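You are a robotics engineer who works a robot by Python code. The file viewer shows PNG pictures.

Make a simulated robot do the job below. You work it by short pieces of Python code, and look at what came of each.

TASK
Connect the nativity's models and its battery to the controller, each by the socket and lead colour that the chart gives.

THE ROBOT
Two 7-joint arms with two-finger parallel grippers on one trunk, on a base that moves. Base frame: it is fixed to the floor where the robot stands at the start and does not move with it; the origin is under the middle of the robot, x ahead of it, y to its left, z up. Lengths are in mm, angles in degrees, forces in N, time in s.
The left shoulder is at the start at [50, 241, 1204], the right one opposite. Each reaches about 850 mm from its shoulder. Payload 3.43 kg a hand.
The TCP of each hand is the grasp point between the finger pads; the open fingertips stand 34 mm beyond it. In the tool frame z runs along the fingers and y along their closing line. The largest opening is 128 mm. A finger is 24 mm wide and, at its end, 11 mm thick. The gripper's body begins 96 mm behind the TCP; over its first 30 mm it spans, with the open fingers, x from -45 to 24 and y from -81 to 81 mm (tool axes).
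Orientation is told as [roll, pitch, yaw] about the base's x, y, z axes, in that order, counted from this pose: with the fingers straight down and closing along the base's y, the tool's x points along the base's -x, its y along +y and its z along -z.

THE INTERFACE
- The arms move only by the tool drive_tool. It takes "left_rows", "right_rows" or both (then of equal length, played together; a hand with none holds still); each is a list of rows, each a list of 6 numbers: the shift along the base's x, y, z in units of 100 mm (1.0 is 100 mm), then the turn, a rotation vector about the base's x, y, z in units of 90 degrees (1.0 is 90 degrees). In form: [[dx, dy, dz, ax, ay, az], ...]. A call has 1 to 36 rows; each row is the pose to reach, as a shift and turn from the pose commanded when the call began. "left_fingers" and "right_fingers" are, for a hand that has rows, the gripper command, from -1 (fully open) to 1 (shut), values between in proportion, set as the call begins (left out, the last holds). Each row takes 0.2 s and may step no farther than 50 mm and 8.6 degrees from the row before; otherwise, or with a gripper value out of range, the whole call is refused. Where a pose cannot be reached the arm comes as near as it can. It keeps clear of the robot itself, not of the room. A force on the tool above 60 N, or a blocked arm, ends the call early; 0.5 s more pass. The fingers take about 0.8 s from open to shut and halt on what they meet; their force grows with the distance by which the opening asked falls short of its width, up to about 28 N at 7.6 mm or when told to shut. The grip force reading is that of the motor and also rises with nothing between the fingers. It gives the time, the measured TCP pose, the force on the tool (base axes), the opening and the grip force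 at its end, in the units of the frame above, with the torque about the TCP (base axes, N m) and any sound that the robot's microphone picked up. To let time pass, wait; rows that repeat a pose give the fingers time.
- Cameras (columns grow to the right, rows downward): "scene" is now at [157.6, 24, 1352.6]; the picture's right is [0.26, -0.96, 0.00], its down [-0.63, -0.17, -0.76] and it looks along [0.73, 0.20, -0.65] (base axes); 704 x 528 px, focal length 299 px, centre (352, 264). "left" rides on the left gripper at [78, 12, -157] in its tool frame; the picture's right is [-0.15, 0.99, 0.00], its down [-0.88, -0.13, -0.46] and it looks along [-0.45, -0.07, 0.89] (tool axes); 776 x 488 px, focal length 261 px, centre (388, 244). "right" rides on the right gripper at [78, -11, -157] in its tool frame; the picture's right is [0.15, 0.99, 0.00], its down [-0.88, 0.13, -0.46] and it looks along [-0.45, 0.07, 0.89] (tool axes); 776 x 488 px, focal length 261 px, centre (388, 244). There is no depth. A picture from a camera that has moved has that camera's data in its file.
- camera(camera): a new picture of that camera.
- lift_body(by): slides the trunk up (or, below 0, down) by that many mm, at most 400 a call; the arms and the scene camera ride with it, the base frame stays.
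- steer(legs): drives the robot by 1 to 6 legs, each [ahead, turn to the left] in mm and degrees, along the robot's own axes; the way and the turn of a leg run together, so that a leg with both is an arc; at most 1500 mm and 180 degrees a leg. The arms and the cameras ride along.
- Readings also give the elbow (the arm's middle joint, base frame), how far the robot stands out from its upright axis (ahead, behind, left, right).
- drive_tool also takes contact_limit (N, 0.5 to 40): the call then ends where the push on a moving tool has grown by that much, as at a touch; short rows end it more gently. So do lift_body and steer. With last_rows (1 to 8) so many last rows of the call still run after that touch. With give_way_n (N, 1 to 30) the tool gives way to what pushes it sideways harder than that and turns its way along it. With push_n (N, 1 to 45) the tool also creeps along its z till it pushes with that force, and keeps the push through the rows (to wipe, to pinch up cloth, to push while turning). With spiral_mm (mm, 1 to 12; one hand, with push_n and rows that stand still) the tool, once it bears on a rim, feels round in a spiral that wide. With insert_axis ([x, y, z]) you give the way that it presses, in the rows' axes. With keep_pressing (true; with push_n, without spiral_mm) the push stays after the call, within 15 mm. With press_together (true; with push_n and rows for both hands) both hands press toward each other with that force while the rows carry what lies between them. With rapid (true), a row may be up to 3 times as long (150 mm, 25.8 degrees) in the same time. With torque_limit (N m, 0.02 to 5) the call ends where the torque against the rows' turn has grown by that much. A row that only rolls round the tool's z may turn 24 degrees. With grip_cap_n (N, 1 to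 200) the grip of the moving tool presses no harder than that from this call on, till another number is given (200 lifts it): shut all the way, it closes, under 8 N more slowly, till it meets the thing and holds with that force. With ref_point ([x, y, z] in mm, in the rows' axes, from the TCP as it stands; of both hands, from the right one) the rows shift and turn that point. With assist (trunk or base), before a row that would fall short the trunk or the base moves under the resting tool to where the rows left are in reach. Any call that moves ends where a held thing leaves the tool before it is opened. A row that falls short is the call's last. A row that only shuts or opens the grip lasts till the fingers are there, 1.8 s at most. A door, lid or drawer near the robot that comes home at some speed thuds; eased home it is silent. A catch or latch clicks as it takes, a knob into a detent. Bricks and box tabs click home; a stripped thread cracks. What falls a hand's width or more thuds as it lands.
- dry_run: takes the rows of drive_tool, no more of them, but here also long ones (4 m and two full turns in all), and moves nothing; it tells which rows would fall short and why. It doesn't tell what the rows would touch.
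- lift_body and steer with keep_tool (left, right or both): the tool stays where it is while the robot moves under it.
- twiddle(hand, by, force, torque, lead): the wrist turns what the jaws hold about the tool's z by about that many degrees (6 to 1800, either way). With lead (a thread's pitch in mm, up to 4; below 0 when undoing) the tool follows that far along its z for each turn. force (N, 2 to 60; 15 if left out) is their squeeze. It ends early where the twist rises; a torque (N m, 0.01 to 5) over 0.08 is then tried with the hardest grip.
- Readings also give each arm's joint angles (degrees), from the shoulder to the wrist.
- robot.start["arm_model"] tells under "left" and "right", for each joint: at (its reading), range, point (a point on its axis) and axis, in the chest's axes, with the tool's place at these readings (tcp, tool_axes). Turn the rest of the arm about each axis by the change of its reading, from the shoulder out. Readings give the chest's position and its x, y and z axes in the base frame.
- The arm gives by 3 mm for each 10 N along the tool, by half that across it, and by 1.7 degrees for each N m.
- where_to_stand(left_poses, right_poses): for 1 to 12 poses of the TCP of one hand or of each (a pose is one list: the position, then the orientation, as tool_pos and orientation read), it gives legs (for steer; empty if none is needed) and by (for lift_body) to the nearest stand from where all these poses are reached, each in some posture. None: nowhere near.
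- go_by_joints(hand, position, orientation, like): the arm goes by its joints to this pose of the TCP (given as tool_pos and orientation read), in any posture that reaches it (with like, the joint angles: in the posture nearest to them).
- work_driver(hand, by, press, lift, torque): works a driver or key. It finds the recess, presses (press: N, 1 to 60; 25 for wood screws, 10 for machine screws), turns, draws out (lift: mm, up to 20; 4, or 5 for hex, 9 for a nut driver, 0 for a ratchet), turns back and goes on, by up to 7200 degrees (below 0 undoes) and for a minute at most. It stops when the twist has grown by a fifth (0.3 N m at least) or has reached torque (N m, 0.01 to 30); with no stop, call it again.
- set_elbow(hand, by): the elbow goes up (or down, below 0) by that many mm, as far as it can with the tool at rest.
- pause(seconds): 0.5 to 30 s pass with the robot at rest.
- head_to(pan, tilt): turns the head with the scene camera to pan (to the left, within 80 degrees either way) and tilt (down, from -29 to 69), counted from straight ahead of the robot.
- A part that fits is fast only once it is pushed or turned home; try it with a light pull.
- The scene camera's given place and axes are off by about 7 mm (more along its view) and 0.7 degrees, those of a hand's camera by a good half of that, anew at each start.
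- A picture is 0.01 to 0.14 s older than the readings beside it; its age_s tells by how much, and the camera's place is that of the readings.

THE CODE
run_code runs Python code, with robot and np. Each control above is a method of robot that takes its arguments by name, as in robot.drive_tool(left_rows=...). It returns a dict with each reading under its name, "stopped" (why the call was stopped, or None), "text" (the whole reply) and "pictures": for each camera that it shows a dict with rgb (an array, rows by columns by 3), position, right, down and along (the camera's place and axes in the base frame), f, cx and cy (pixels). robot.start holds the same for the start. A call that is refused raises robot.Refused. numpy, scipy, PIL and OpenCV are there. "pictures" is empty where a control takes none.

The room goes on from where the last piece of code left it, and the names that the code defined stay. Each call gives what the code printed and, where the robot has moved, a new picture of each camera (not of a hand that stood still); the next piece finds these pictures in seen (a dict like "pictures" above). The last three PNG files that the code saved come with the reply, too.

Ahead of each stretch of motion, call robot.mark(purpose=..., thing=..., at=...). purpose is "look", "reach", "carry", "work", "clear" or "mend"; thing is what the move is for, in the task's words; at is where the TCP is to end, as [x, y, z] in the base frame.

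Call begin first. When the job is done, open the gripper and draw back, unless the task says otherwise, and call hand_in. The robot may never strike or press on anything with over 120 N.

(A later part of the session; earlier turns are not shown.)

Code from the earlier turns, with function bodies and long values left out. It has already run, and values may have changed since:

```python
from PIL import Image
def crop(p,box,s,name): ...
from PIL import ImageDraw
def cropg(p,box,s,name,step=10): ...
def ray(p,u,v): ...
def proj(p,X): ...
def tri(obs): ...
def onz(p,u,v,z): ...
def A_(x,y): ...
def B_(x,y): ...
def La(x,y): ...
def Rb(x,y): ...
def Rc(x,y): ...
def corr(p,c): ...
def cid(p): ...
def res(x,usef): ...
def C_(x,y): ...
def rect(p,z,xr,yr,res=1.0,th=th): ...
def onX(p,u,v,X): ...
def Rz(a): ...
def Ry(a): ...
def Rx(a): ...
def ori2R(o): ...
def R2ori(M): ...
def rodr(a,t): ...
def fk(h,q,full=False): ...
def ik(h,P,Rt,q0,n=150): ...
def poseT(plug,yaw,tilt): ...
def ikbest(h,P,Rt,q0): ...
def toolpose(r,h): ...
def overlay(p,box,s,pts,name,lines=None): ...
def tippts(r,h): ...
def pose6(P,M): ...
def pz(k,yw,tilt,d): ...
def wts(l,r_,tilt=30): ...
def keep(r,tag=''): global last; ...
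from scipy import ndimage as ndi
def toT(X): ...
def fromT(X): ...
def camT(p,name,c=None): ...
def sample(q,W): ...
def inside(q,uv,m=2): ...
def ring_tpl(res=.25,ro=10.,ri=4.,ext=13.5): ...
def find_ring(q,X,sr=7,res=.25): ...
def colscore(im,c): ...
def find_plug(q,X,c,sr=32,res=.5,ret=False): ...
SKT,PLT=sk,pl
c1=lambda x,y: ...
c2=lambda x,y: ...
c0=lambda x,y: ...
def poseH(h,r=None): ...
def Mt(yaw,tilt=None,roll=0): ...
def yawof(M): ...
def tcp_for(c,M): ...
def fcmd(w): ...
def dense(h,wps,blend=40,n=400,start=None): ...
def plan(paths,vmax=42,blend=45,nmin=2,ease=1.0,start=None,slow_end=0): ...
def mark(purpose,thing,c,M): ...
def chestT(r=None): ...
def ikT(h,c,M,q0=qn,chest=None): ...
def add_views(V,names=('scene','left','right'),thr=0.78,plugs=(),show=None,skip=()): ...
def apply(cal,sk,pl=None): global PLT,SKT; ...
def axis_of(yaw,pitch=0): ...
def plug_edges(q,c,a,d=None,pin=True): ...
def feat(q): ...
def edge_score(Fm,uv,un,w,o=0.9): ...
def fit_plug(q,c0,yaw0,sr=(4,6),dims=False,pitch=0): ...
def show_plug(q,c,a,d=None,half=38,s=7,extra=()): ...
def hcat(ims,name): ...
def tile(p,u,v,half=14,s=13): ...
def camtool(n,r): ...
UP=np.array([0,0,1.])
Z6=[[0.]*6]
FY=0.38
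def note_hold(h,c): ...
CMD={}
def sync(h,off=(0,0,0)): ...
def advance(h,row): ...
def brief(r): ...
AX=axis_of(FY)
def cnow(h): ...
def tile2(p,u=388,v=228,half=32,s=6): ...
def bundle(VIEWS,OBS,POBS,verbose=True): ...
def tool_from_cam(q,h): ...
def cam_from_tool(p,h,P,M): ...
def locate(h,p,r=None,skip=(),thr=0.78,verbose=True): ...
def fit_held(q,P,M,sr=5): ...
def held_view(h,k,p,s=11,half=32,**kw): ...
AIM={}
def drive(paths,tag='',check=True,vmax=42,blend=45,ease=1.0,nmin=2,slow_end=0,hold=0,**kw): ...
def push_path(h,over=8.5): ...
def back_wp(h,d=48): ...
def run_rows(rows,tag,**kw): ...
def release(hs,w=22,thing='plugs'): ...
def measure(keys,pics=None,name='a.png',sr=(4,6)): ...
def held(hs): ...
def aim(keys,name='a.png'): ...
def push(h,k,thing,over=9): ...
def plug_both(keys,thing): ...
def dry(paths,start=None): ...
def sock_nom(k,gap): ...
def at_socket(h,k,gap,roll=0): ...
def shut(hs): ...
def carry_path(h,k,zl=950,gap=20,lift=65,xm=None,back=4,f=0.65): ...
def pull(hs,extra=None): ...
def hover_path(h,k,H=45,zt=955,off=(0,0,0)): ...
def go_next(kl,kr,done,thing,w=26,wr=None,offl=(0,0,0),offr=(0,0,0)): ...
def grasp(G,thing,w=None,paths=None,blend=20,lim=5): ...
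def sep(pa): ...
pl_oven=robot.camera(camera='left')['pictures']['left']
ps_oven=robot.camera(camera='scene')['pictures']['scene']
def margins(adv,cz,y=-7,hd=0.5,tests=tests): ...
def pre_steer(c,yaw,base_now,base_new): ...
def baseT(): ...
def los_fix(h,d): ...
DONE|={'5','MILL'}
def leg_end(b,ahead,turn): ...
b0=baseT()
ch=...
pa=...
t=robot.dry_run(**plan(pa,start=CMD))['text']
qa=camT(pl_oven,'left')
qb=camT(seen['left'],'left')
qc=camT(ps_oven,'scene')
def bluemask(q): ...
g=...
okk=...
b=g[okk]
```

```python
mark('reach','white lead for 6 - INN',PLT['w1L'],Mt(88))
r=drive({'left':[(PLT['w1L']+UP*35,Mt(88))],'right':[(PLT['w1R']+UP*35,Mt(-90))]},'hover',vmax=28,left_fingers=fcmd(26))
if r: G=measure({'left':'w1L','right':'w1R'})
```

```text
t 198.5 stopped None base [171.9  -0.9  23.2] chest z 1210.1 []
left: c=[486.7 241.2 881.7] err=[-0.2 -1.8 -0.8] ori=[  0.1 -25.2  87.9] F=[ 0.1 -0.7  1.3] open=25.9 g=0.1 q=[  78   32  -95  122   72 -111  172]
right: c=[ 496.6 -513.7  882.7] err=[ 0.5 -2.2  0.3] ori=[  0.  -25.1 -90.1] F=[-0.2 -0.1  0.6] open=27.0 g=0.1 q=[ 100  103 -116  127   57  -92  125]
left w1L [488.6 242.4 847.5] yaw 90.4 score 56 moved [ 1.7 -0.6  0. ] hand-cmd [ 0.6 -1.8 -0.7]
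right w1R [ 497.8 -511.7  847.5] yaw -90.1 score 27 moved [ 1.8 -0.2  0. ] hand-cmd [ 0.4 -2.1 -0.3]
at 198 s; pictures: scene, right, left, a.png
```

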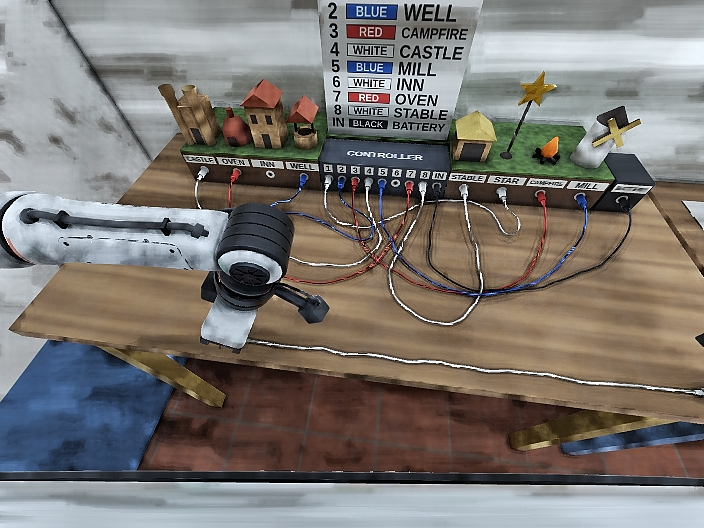

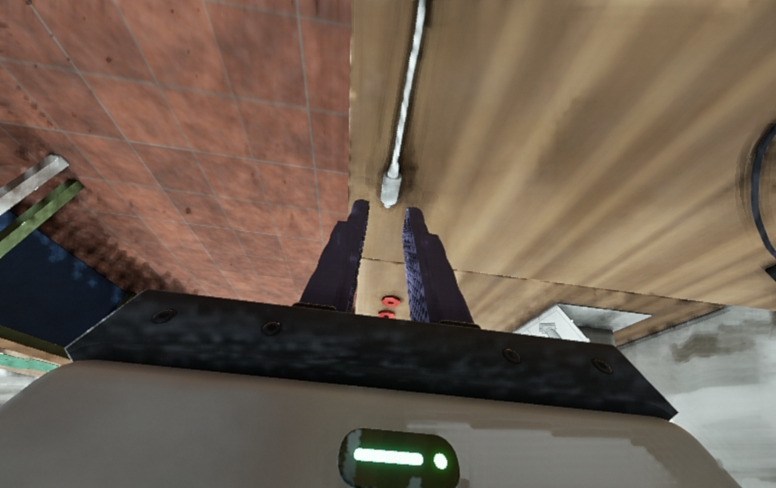

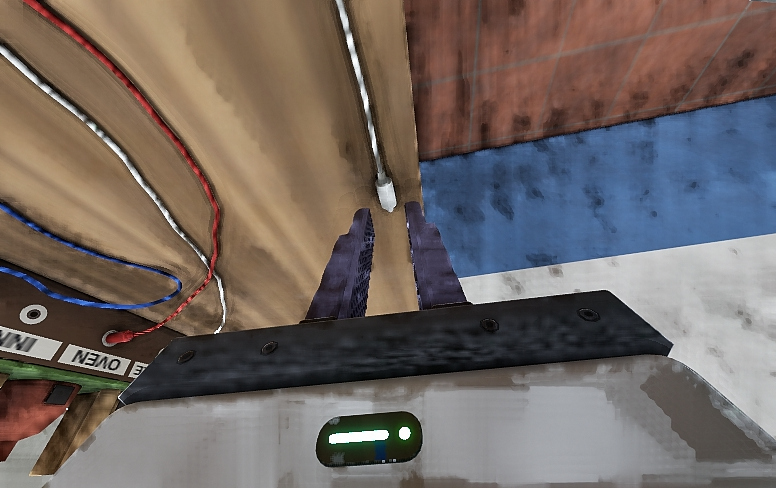

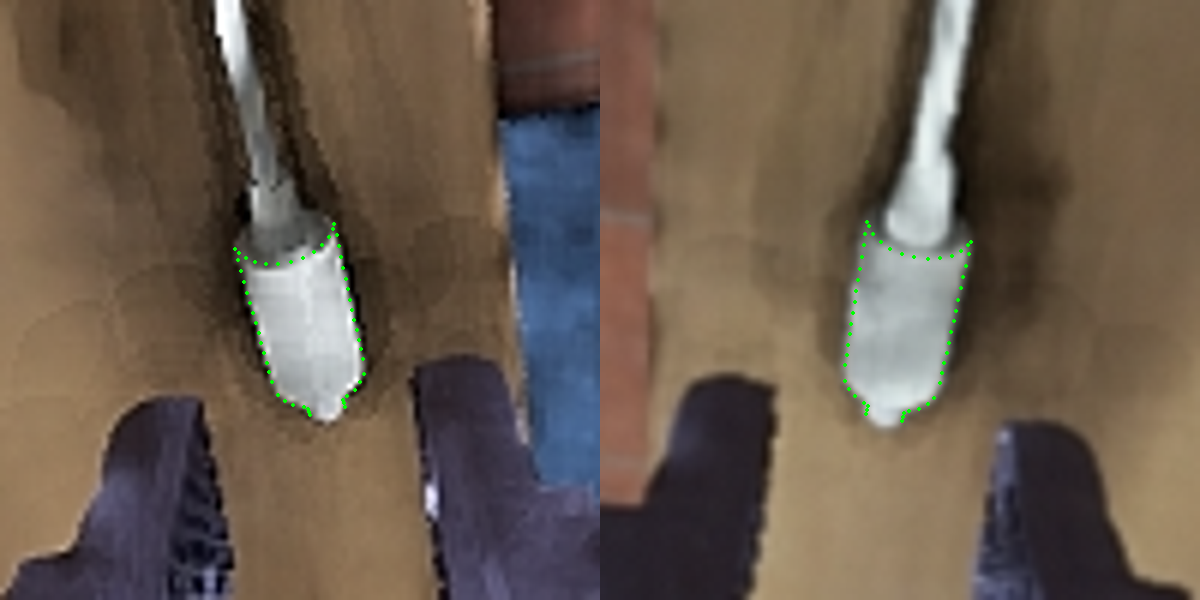

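```python
for h in('left','right'):
    d=np.array([0,-1.8,0]);CMD[h]=(CMD[h][0]+d,CMD[h][1]);G[h]=(G[h][0],88.5 if h=='left' else -90.,G[h][2]-d)
if grasp(G,'white lead for 6 - INN',lim=6,paths={'left':[(0,0,17),(0,0.3,0.2)],'right':[(0,0,17),(0,0,0.3)]}): r=shut(['left','right'])
```

```text
t 200.3 stopped None base [171.9  -0.9  23.2] chest z 1210.2 []
left: c=[487.7 243.2 847.4] err=[-0.5  1.1  0.4] ori=[  0.1 -24.6  88.4] F=[0.3 0.3 0.4] open=25.9 g=0.1 q=[  75   32  -98  120   67 -107  172]
right: c=[ 499.  -509.2  847.1] err=[1.4 1.9 0.1] ori=[  0.2 -25.1 -90.2] F=[-0.5 -0.3  2.4] open=27.0 g=0.0 q=[  96   99 -121  125   54  -86  130]
t 201.3 stopped None base [171.9  -0.9  23.2] chest z 1210.1 []
left: c=[487.7 243.1 847.4] err=[-0.6  1.   0.4] ori=[  0.1 -24.6  88.4] F=[-0.4 -0.2 -0.3] open=12.2 g=27.7 q=[  75   32  -98  120   67 -107  172]
right: c=[ 499.2 -509.1  847.1] err=[1.5 2.  0. ] ori=[  0.2 -25.  -90.1] F=[-0.1  0.7  0.4] open=12.3 g=27.9 q=[  96   99 -121  125   54  -86  130]
left plug [488.1 244.4 847.5] hand c [488.1 243.2 847.5] held [-2.3  0.  32.9]
right plug [ 497.6 -511.1  847.5] hand c [ 497.6 -509.5  847.3] held [-2.7  0.  32.9]
at 201 s; pictures: scene, right, left, b.png
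```

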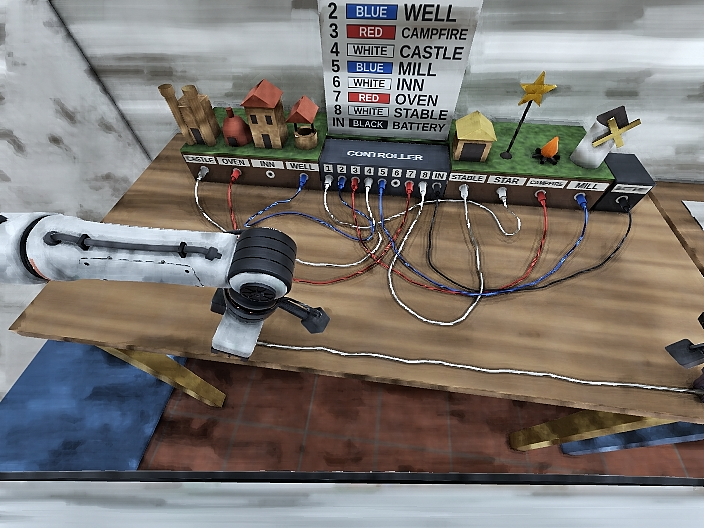

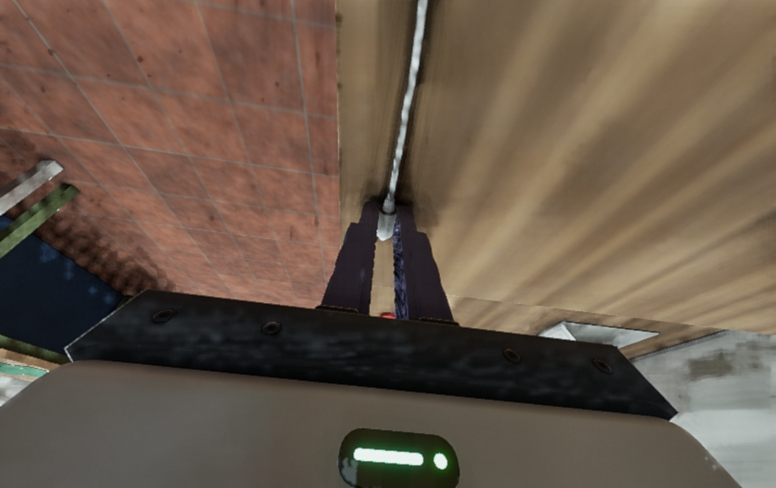

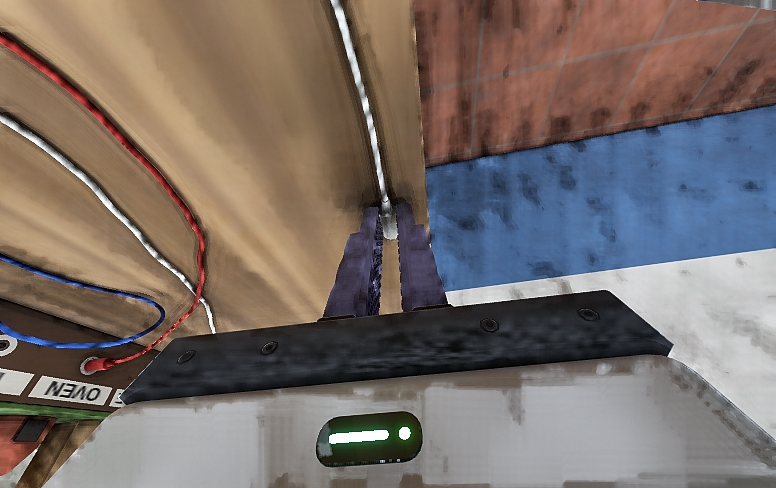

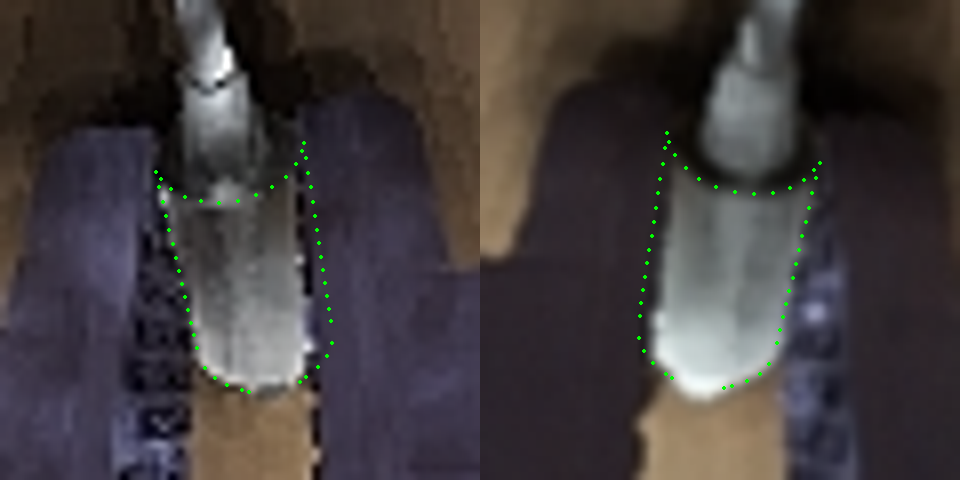

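```python
los_fix('right',0.8);los_fix('left',0.4)
cl,cr=cnow('left'),cnow('right');tl=at_socket('left','INN',20);tr=at_socket('right','6',20)
pa={'left':[(cl+[30,2,70],Mt(80)),(np.array([735,305,1020.]),Mt(35)),(tl[0]+[-17,0,34],Mt(FY)),tl],
    'right':[(cr+[30,28,70],Mt(-85)),(np.array([745,-190,1020.]),Mt(-38)),(tr[0]+[-17,0,34],Mt(FY)),tr]}
print(sep(pa))
mark('carry','white lead to INN and socket 6',*tl)
r=drive(pa,'carry w1',vmax=38,slow_end=1,blend=36)
if r: aim({'left':'INN','right':'6'})
```

```text
[749, 739, 725, 703, 679, 656, 633, 610, 587, 563, 540, 517, 493, 463, 433, 402, 371, 341, 312, 307, 307]
t 206.2 stopped None base [171.9  -0.9  23.2] chest z 1209.5 []
left: c=[862.5 298.6 880.1] err=[1.1 0.2 0.1] ori=[  0.2 -25.    0.2] F=[-1.1  0.7 -0.6] open=12.2 g=28.0 q=[ 84  23 -97  51  81 -56  25]
right: c=[861.9  -6.6 879.8] err=[-1.2  1.8  0.2] ori=[ -0.2 -25.    0.5] F=[ 0.7  0.8 -0.3] open=12.3 g=28.2 q=[  87   11 -103   58   72  -64   61]
left INN tip - socket [-9.2  0.2  0.1] axis [1.    0.006 0.006]
 locate right ['INN'] shift [ 0.34 -0.49 -0.79 -0.12  0.01 -0.06] res px 0.03
right 6 tip - socket [-11.2   0.3  -0.7] axis [1.    0.006 0.   ]
at 206 s; pictures: scene, right, left, a.png
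```

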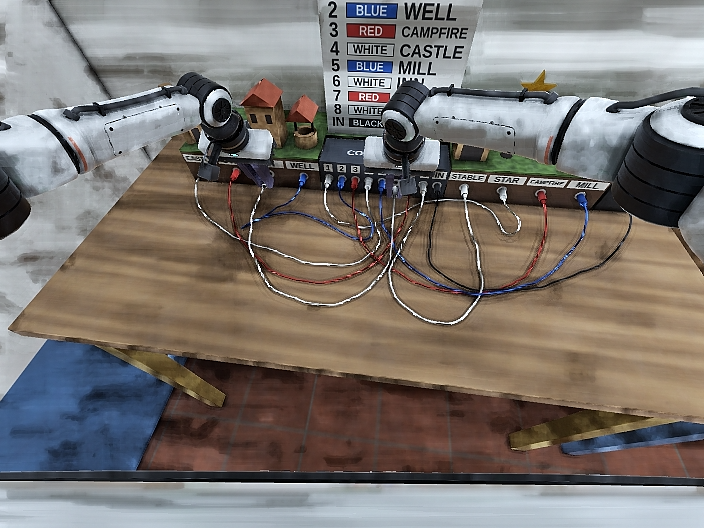

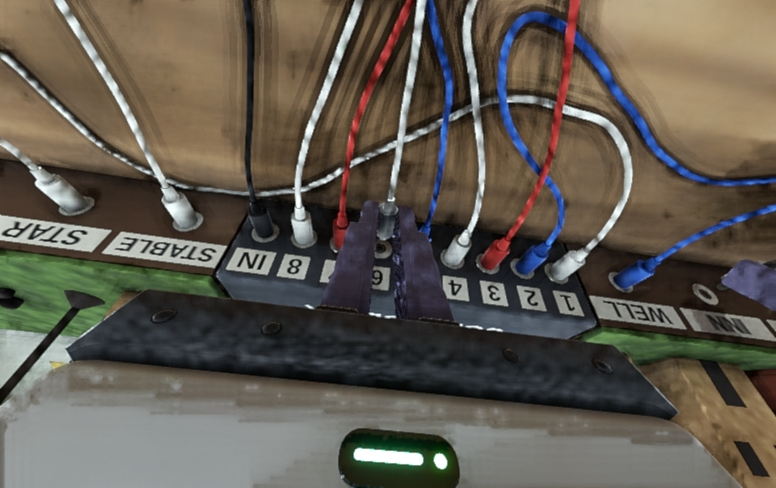

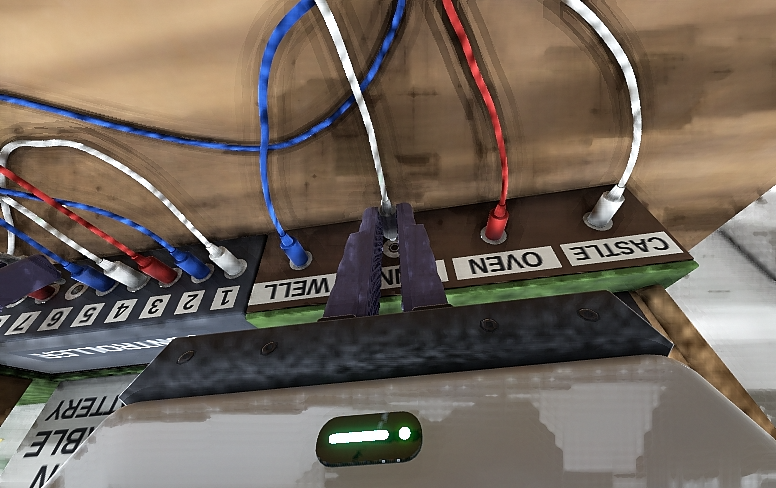

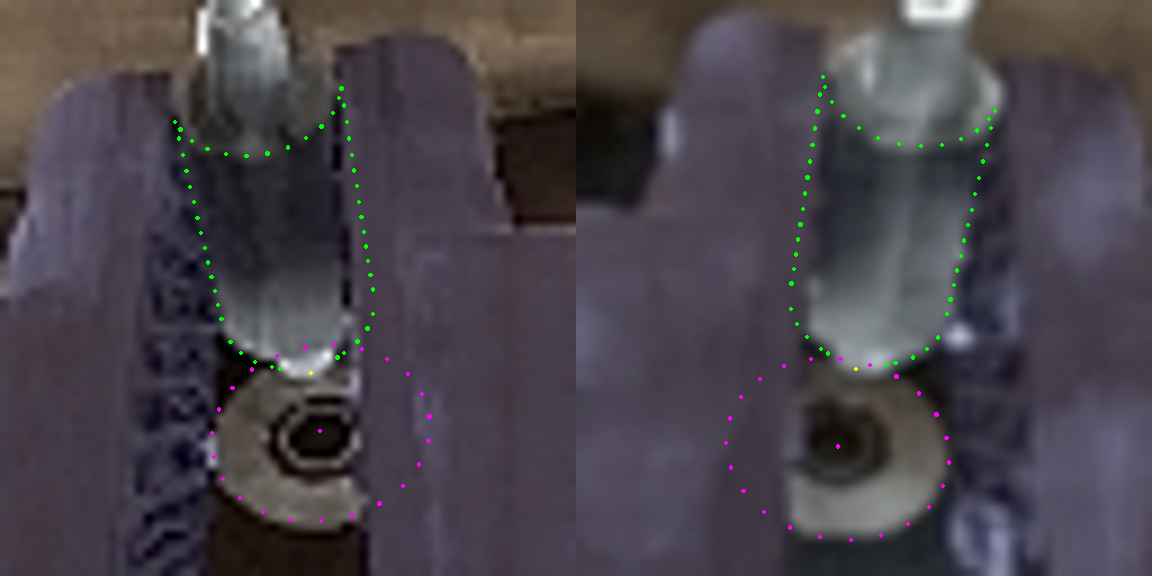

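```python
AIM['left']+=np.array([-0.8,0,-0.4]);AIM['right']+=np.array([0,0.2,0.3])
ok=plug_both({'left':'INN','right':'6'},'white lead')
```

```text
t 208.1 stopped None base [171.8  -0.9  23.2] chest z 1207.7 ['heard: snap']
left: c=[882.2 299.3 880.2] err=[-7.7  0.9 -0.1] ori=[  0.3 -23.7   0.3] F=[-16.5   0.2   3.3] open=12.2 g=27.8 q=[ 83  15 -94  34  84 -58  15]
right: c=[860.4  -7.8 880.1] err=[-2.7  0.5  0.5] ori=[ -0.1 -25.    0.6] F=[-0.5  0.8  0.3] open=12.3 g=27.9 q=[  87   11 -103   58   72  -64   61]
== INN snap
t 210.3 stopped None base [171.8  -0.9  23.2] chest z 1208.2 ['heard: snap']
left: c=[882.2 299.3 880.2] err=[-7.7  0.8 -0.1] ori=[  0.4 -23.8   0.3] F=[-13.6   0.6   0.6] open=12.2 g=27.9 q=[ 83  14 -94  34  84 -58  15]
right: c=[885.4  -8.2 880.9] err=[-7.4  0.5  0.9] ori=[ -0.4 -24.1   0.4] F=[-13.5  -2.8   2. ] open=12.3 g=27.6 q=[  85    6 -100   45   75  -63   52]
== 6 snap
t 211.7 stopped None base [172.   -0.9  23.2] chest z 1209.7 []
left: c=[882.4 299.9 879.7] err=[ 3.2  1.5 -0.6] ori=[  0.2 -25.4   0.2] F=[ 6.3  1.  -0.4] open=12.2 g=28.2 q=[ 83  18 -95  41  82 -56  20]
right: c=[885.   -7.  881.8] err=[3.7 1.8 1.8] ori=[ -0.  -25.7   0.3] F=[6.9 1.3 1.2] open=12.3 g=27.6 q=[  86    8 -101   50   73  -62   56]
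left mean force [ 6.1  0.3 -1. ]
right mean force [4.9 1.2 1.3]
left INN tip - socket [10.6  0.7 -0.1] axis [1.    0.006 0.013]
right 6 tip - socket [10.8  0.7  1.5] axis [1.    0.006 0.012]
at 212 s; pictures: scene, right, left, a.png
```

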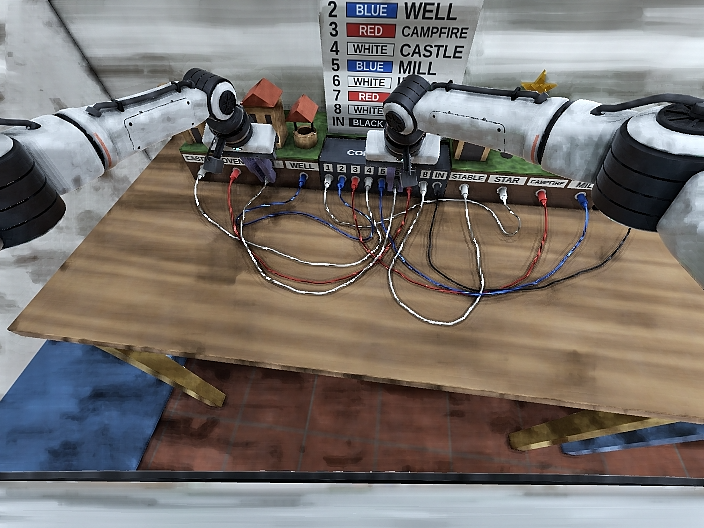

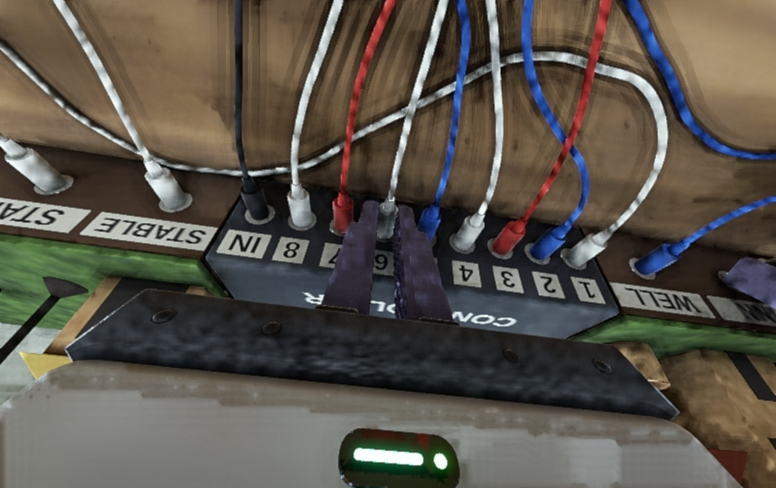

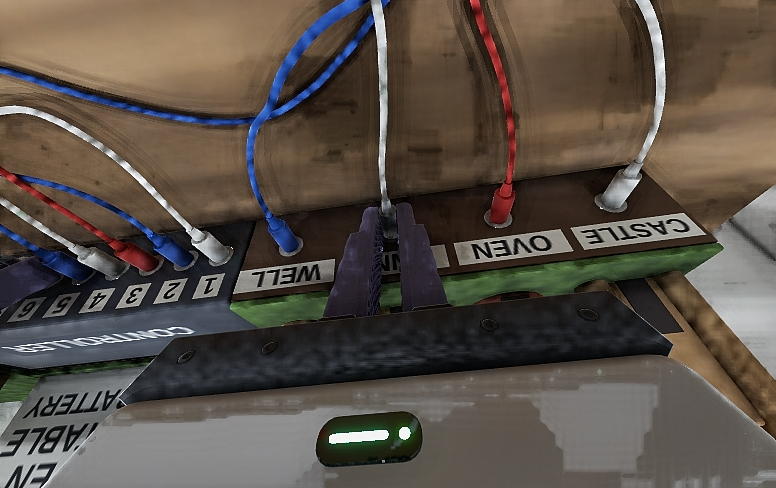

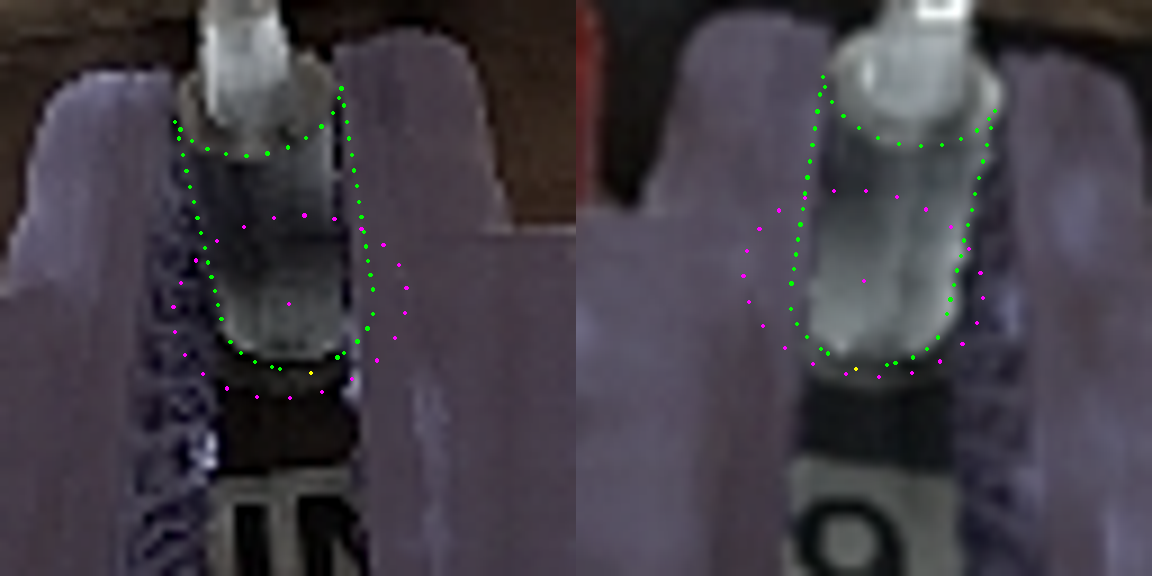

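```python
DONE|={'INN','6'}
mark('clear','white lead in INN and 6',*back_wp('left'))
r=keep(robot.drive_tool(left_rows=Z6*2,right_rows=Z6*2,left_fingers=fcmd(26),right_fingers=fcmd(21)),'open');brief(r)
if min(r['left_opening'],r['right_opening'])>18:
    r=drive({h:[back_wp(h,70)] for h in('left','right')},'back',vmax=30)
    VA={h:robot.camera(camera=h)['pictures'][h] for h in('left','right')};rA=last
    mark('clear','hands clear of the nativity',np.array([690,390,1010.]),Mt(0))
    r=drive({'left':[(np.array([690,390,1010.]),Mt(0))],'right':[(np.array([720,-340,1010.]),Mt(0))]},'clear',vmax=40,left_fingers=-1,right_fingers=-1)
```

```text
t 213.6 stopped None base [171.9  -0.9  23.2] chest z 1208.8 []
left: c=[883.2 297.9 881.3] err=[ 4.  -0.5  0.9] ori=[  0.2 -25.5   0.3] F=[0.8 0.1 0.8] open=26.4 g=0.0 q=[ 83  18 -94  40  82 -56  19]
right: c=[884.2  -6.9 881. ] err=[3.  1.9 1. ] ori=[  0.1 -25.8   0.4] F=[ 0.5 -0.2 -0.2] open=21.3 g=0.0 q=[  86    8 -101   50   72  -62   56]
t 214.7 stopped None base [171.9  -0.9  23.2] chest z 1208.8 []
left: c=[849.7 298.6 941.5] err=[ 0.1  0.4 -2.2] ori=[  0.2 -25.1   0.3] F=[-0.2 -0.3 -0.4] open=26.4 g=0.1 q=[ 89  28 -94  60  80 -64  28]
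right: c=[852.4  -7.7 941.7] err=[ 0.8  1.2 -1.7] ori=[ -0.1 -25.    0.5] F=[-0.4 -0.4  0.1] open=21.3 g=0.0 q=[ 92  14 -98  65  73 -71  62]
t 217.4 stopped None base [171.9  -0.9  23.2] chest z 1211.0 []
left: c=[ 691.1  391.8 1009.3] err=[ 1.1  1.8 -0.7] ori=[ -0.  -25.    0.1] F=[-0.5  0.   0.7] open=127.3 g=0.1 q=[ 99  63 -94 102  81 -72  33]
right: c=[ 718.8 -339.3 1008.9] err=[-1.2  0.7 -1.1] ori=[  0.  -24.8  -0. ] F=[ 0.4  0.2 -0.1] open=127.9 g=0.1 q=[104  79 -98 112  78 -76  42]
at 217 s; pictures: scene, right, left
```

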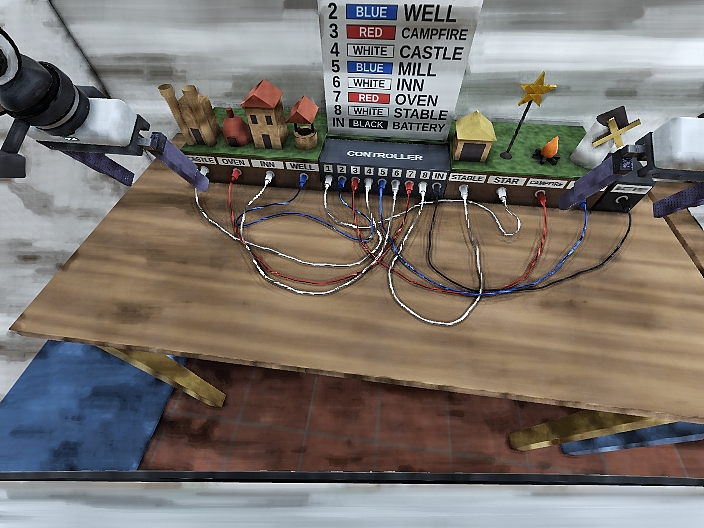

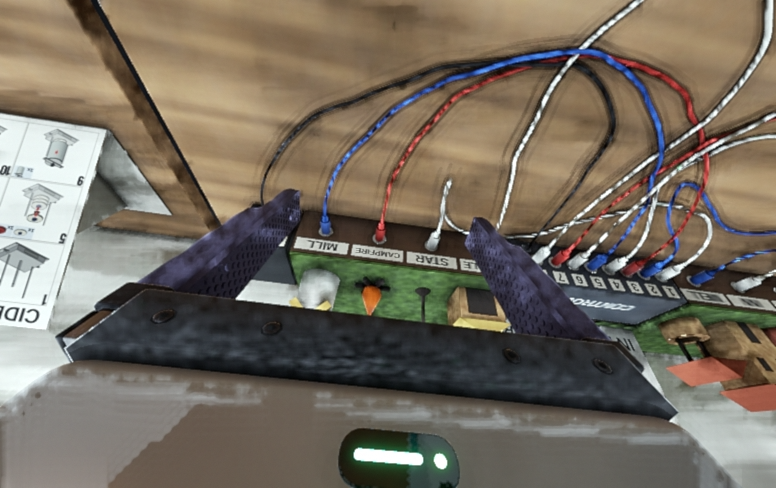

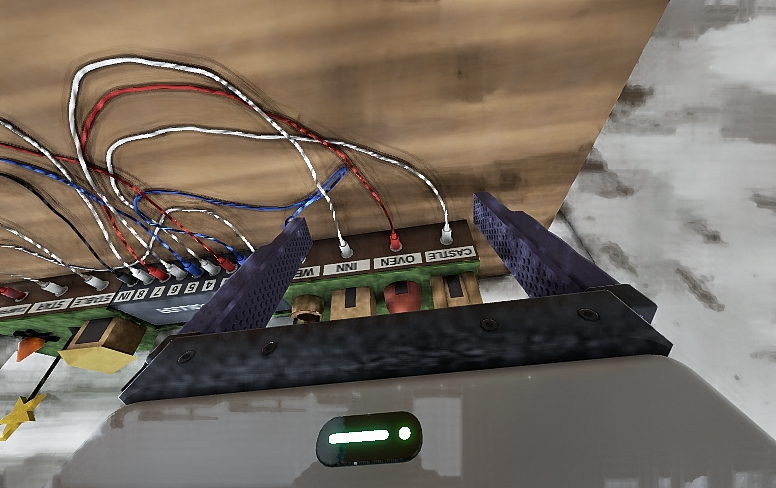

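```python
def seat(q,k,half=24,s=6):
    c=SKT[k]-AX*13.75;im=show_plug(dict(q,rgb=(255*(q['rgb']/255.)**0.75).astype(np.uint8)),c,AX,half=half,s=s).rotate(180);ImageDraw.Draw(im).text((4,4),k,fill=(255,255,0));return im
qL_,_,_=locate('left',VA['left'],rA);qR_,_,_=locate('right',VA['right'],rA);qR2,_,_=locate('right',seen['right'])
rows_=[[seat(qL_,k) for k in('CASTLE','OVEN','INN','WELL','1')],[seat(qR_,k) for k in('2','3','4','5','6')],[seat(qR_,k) for k in('7','8','IN','STABLE','STAR')],[seat(qR2,k) for k in('CAMPFIRE','MILL')]]
im=Image.new('RGB',(1440,288*4))
for j,rw in enumerate(rows_):
    for i,t in enumerate(rw): im.paste(t,(288*i,288*j))
im.paste(Image.fromarray(seen['scene']['rgb']).crop((596,172,660,236)).resize((288,288),Image.BICUBIC),(576,864));im.save('a.png')
crop(seen['scene'],(170,60,670,340),3,'b.png')
```

```text
at 217 s; pictures: a.png, b.png
```

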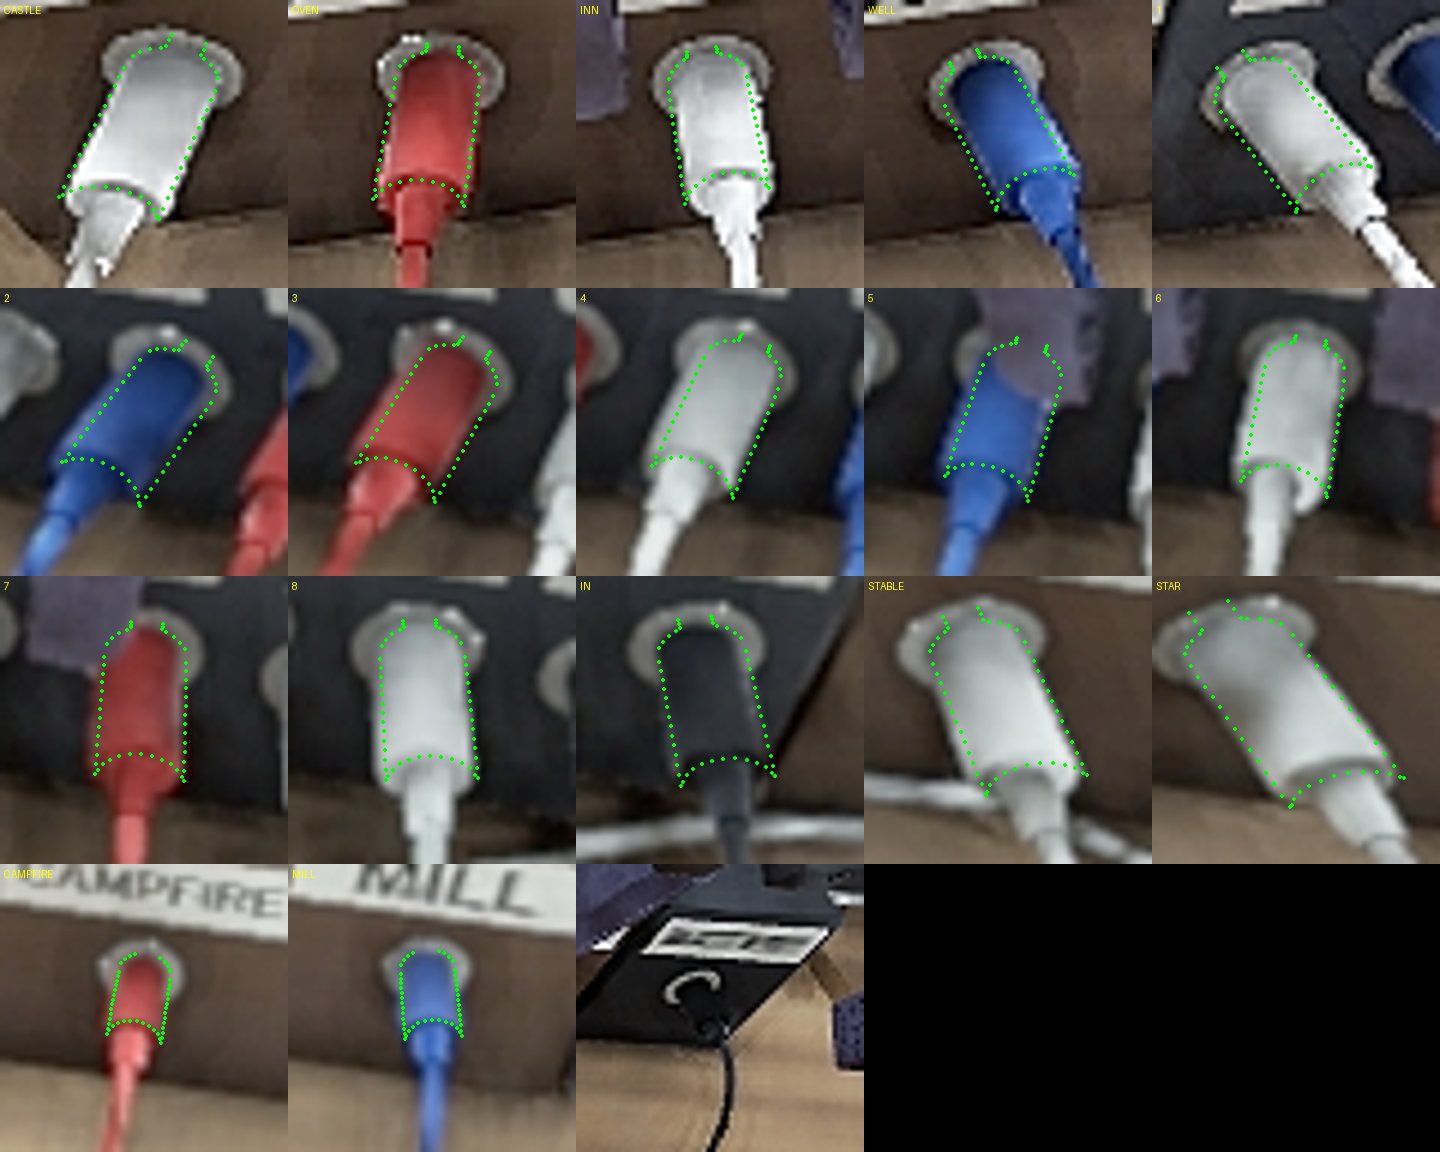

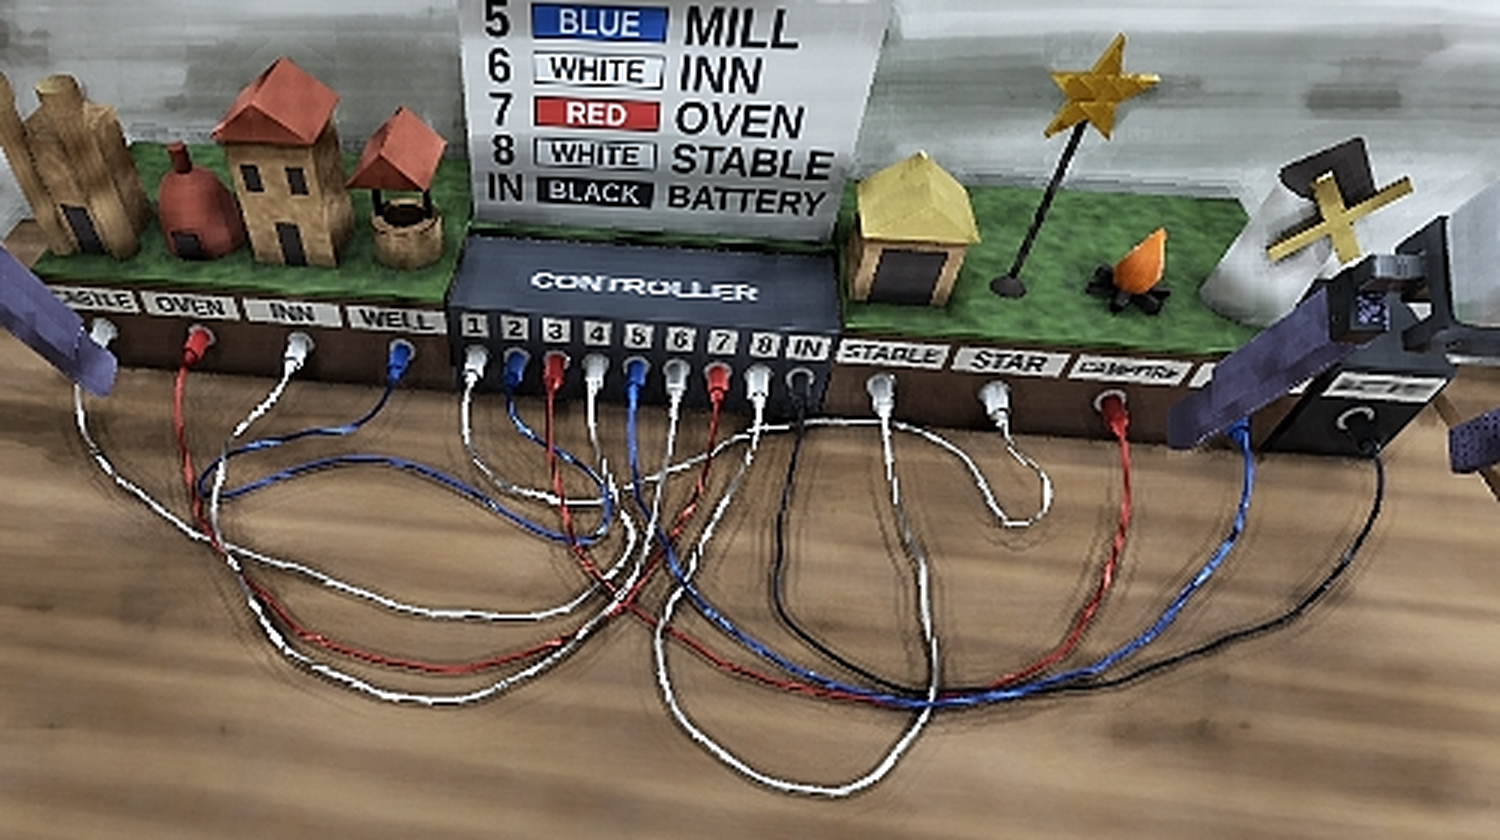

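Request:
hand_in()

```text
Handed in.
```

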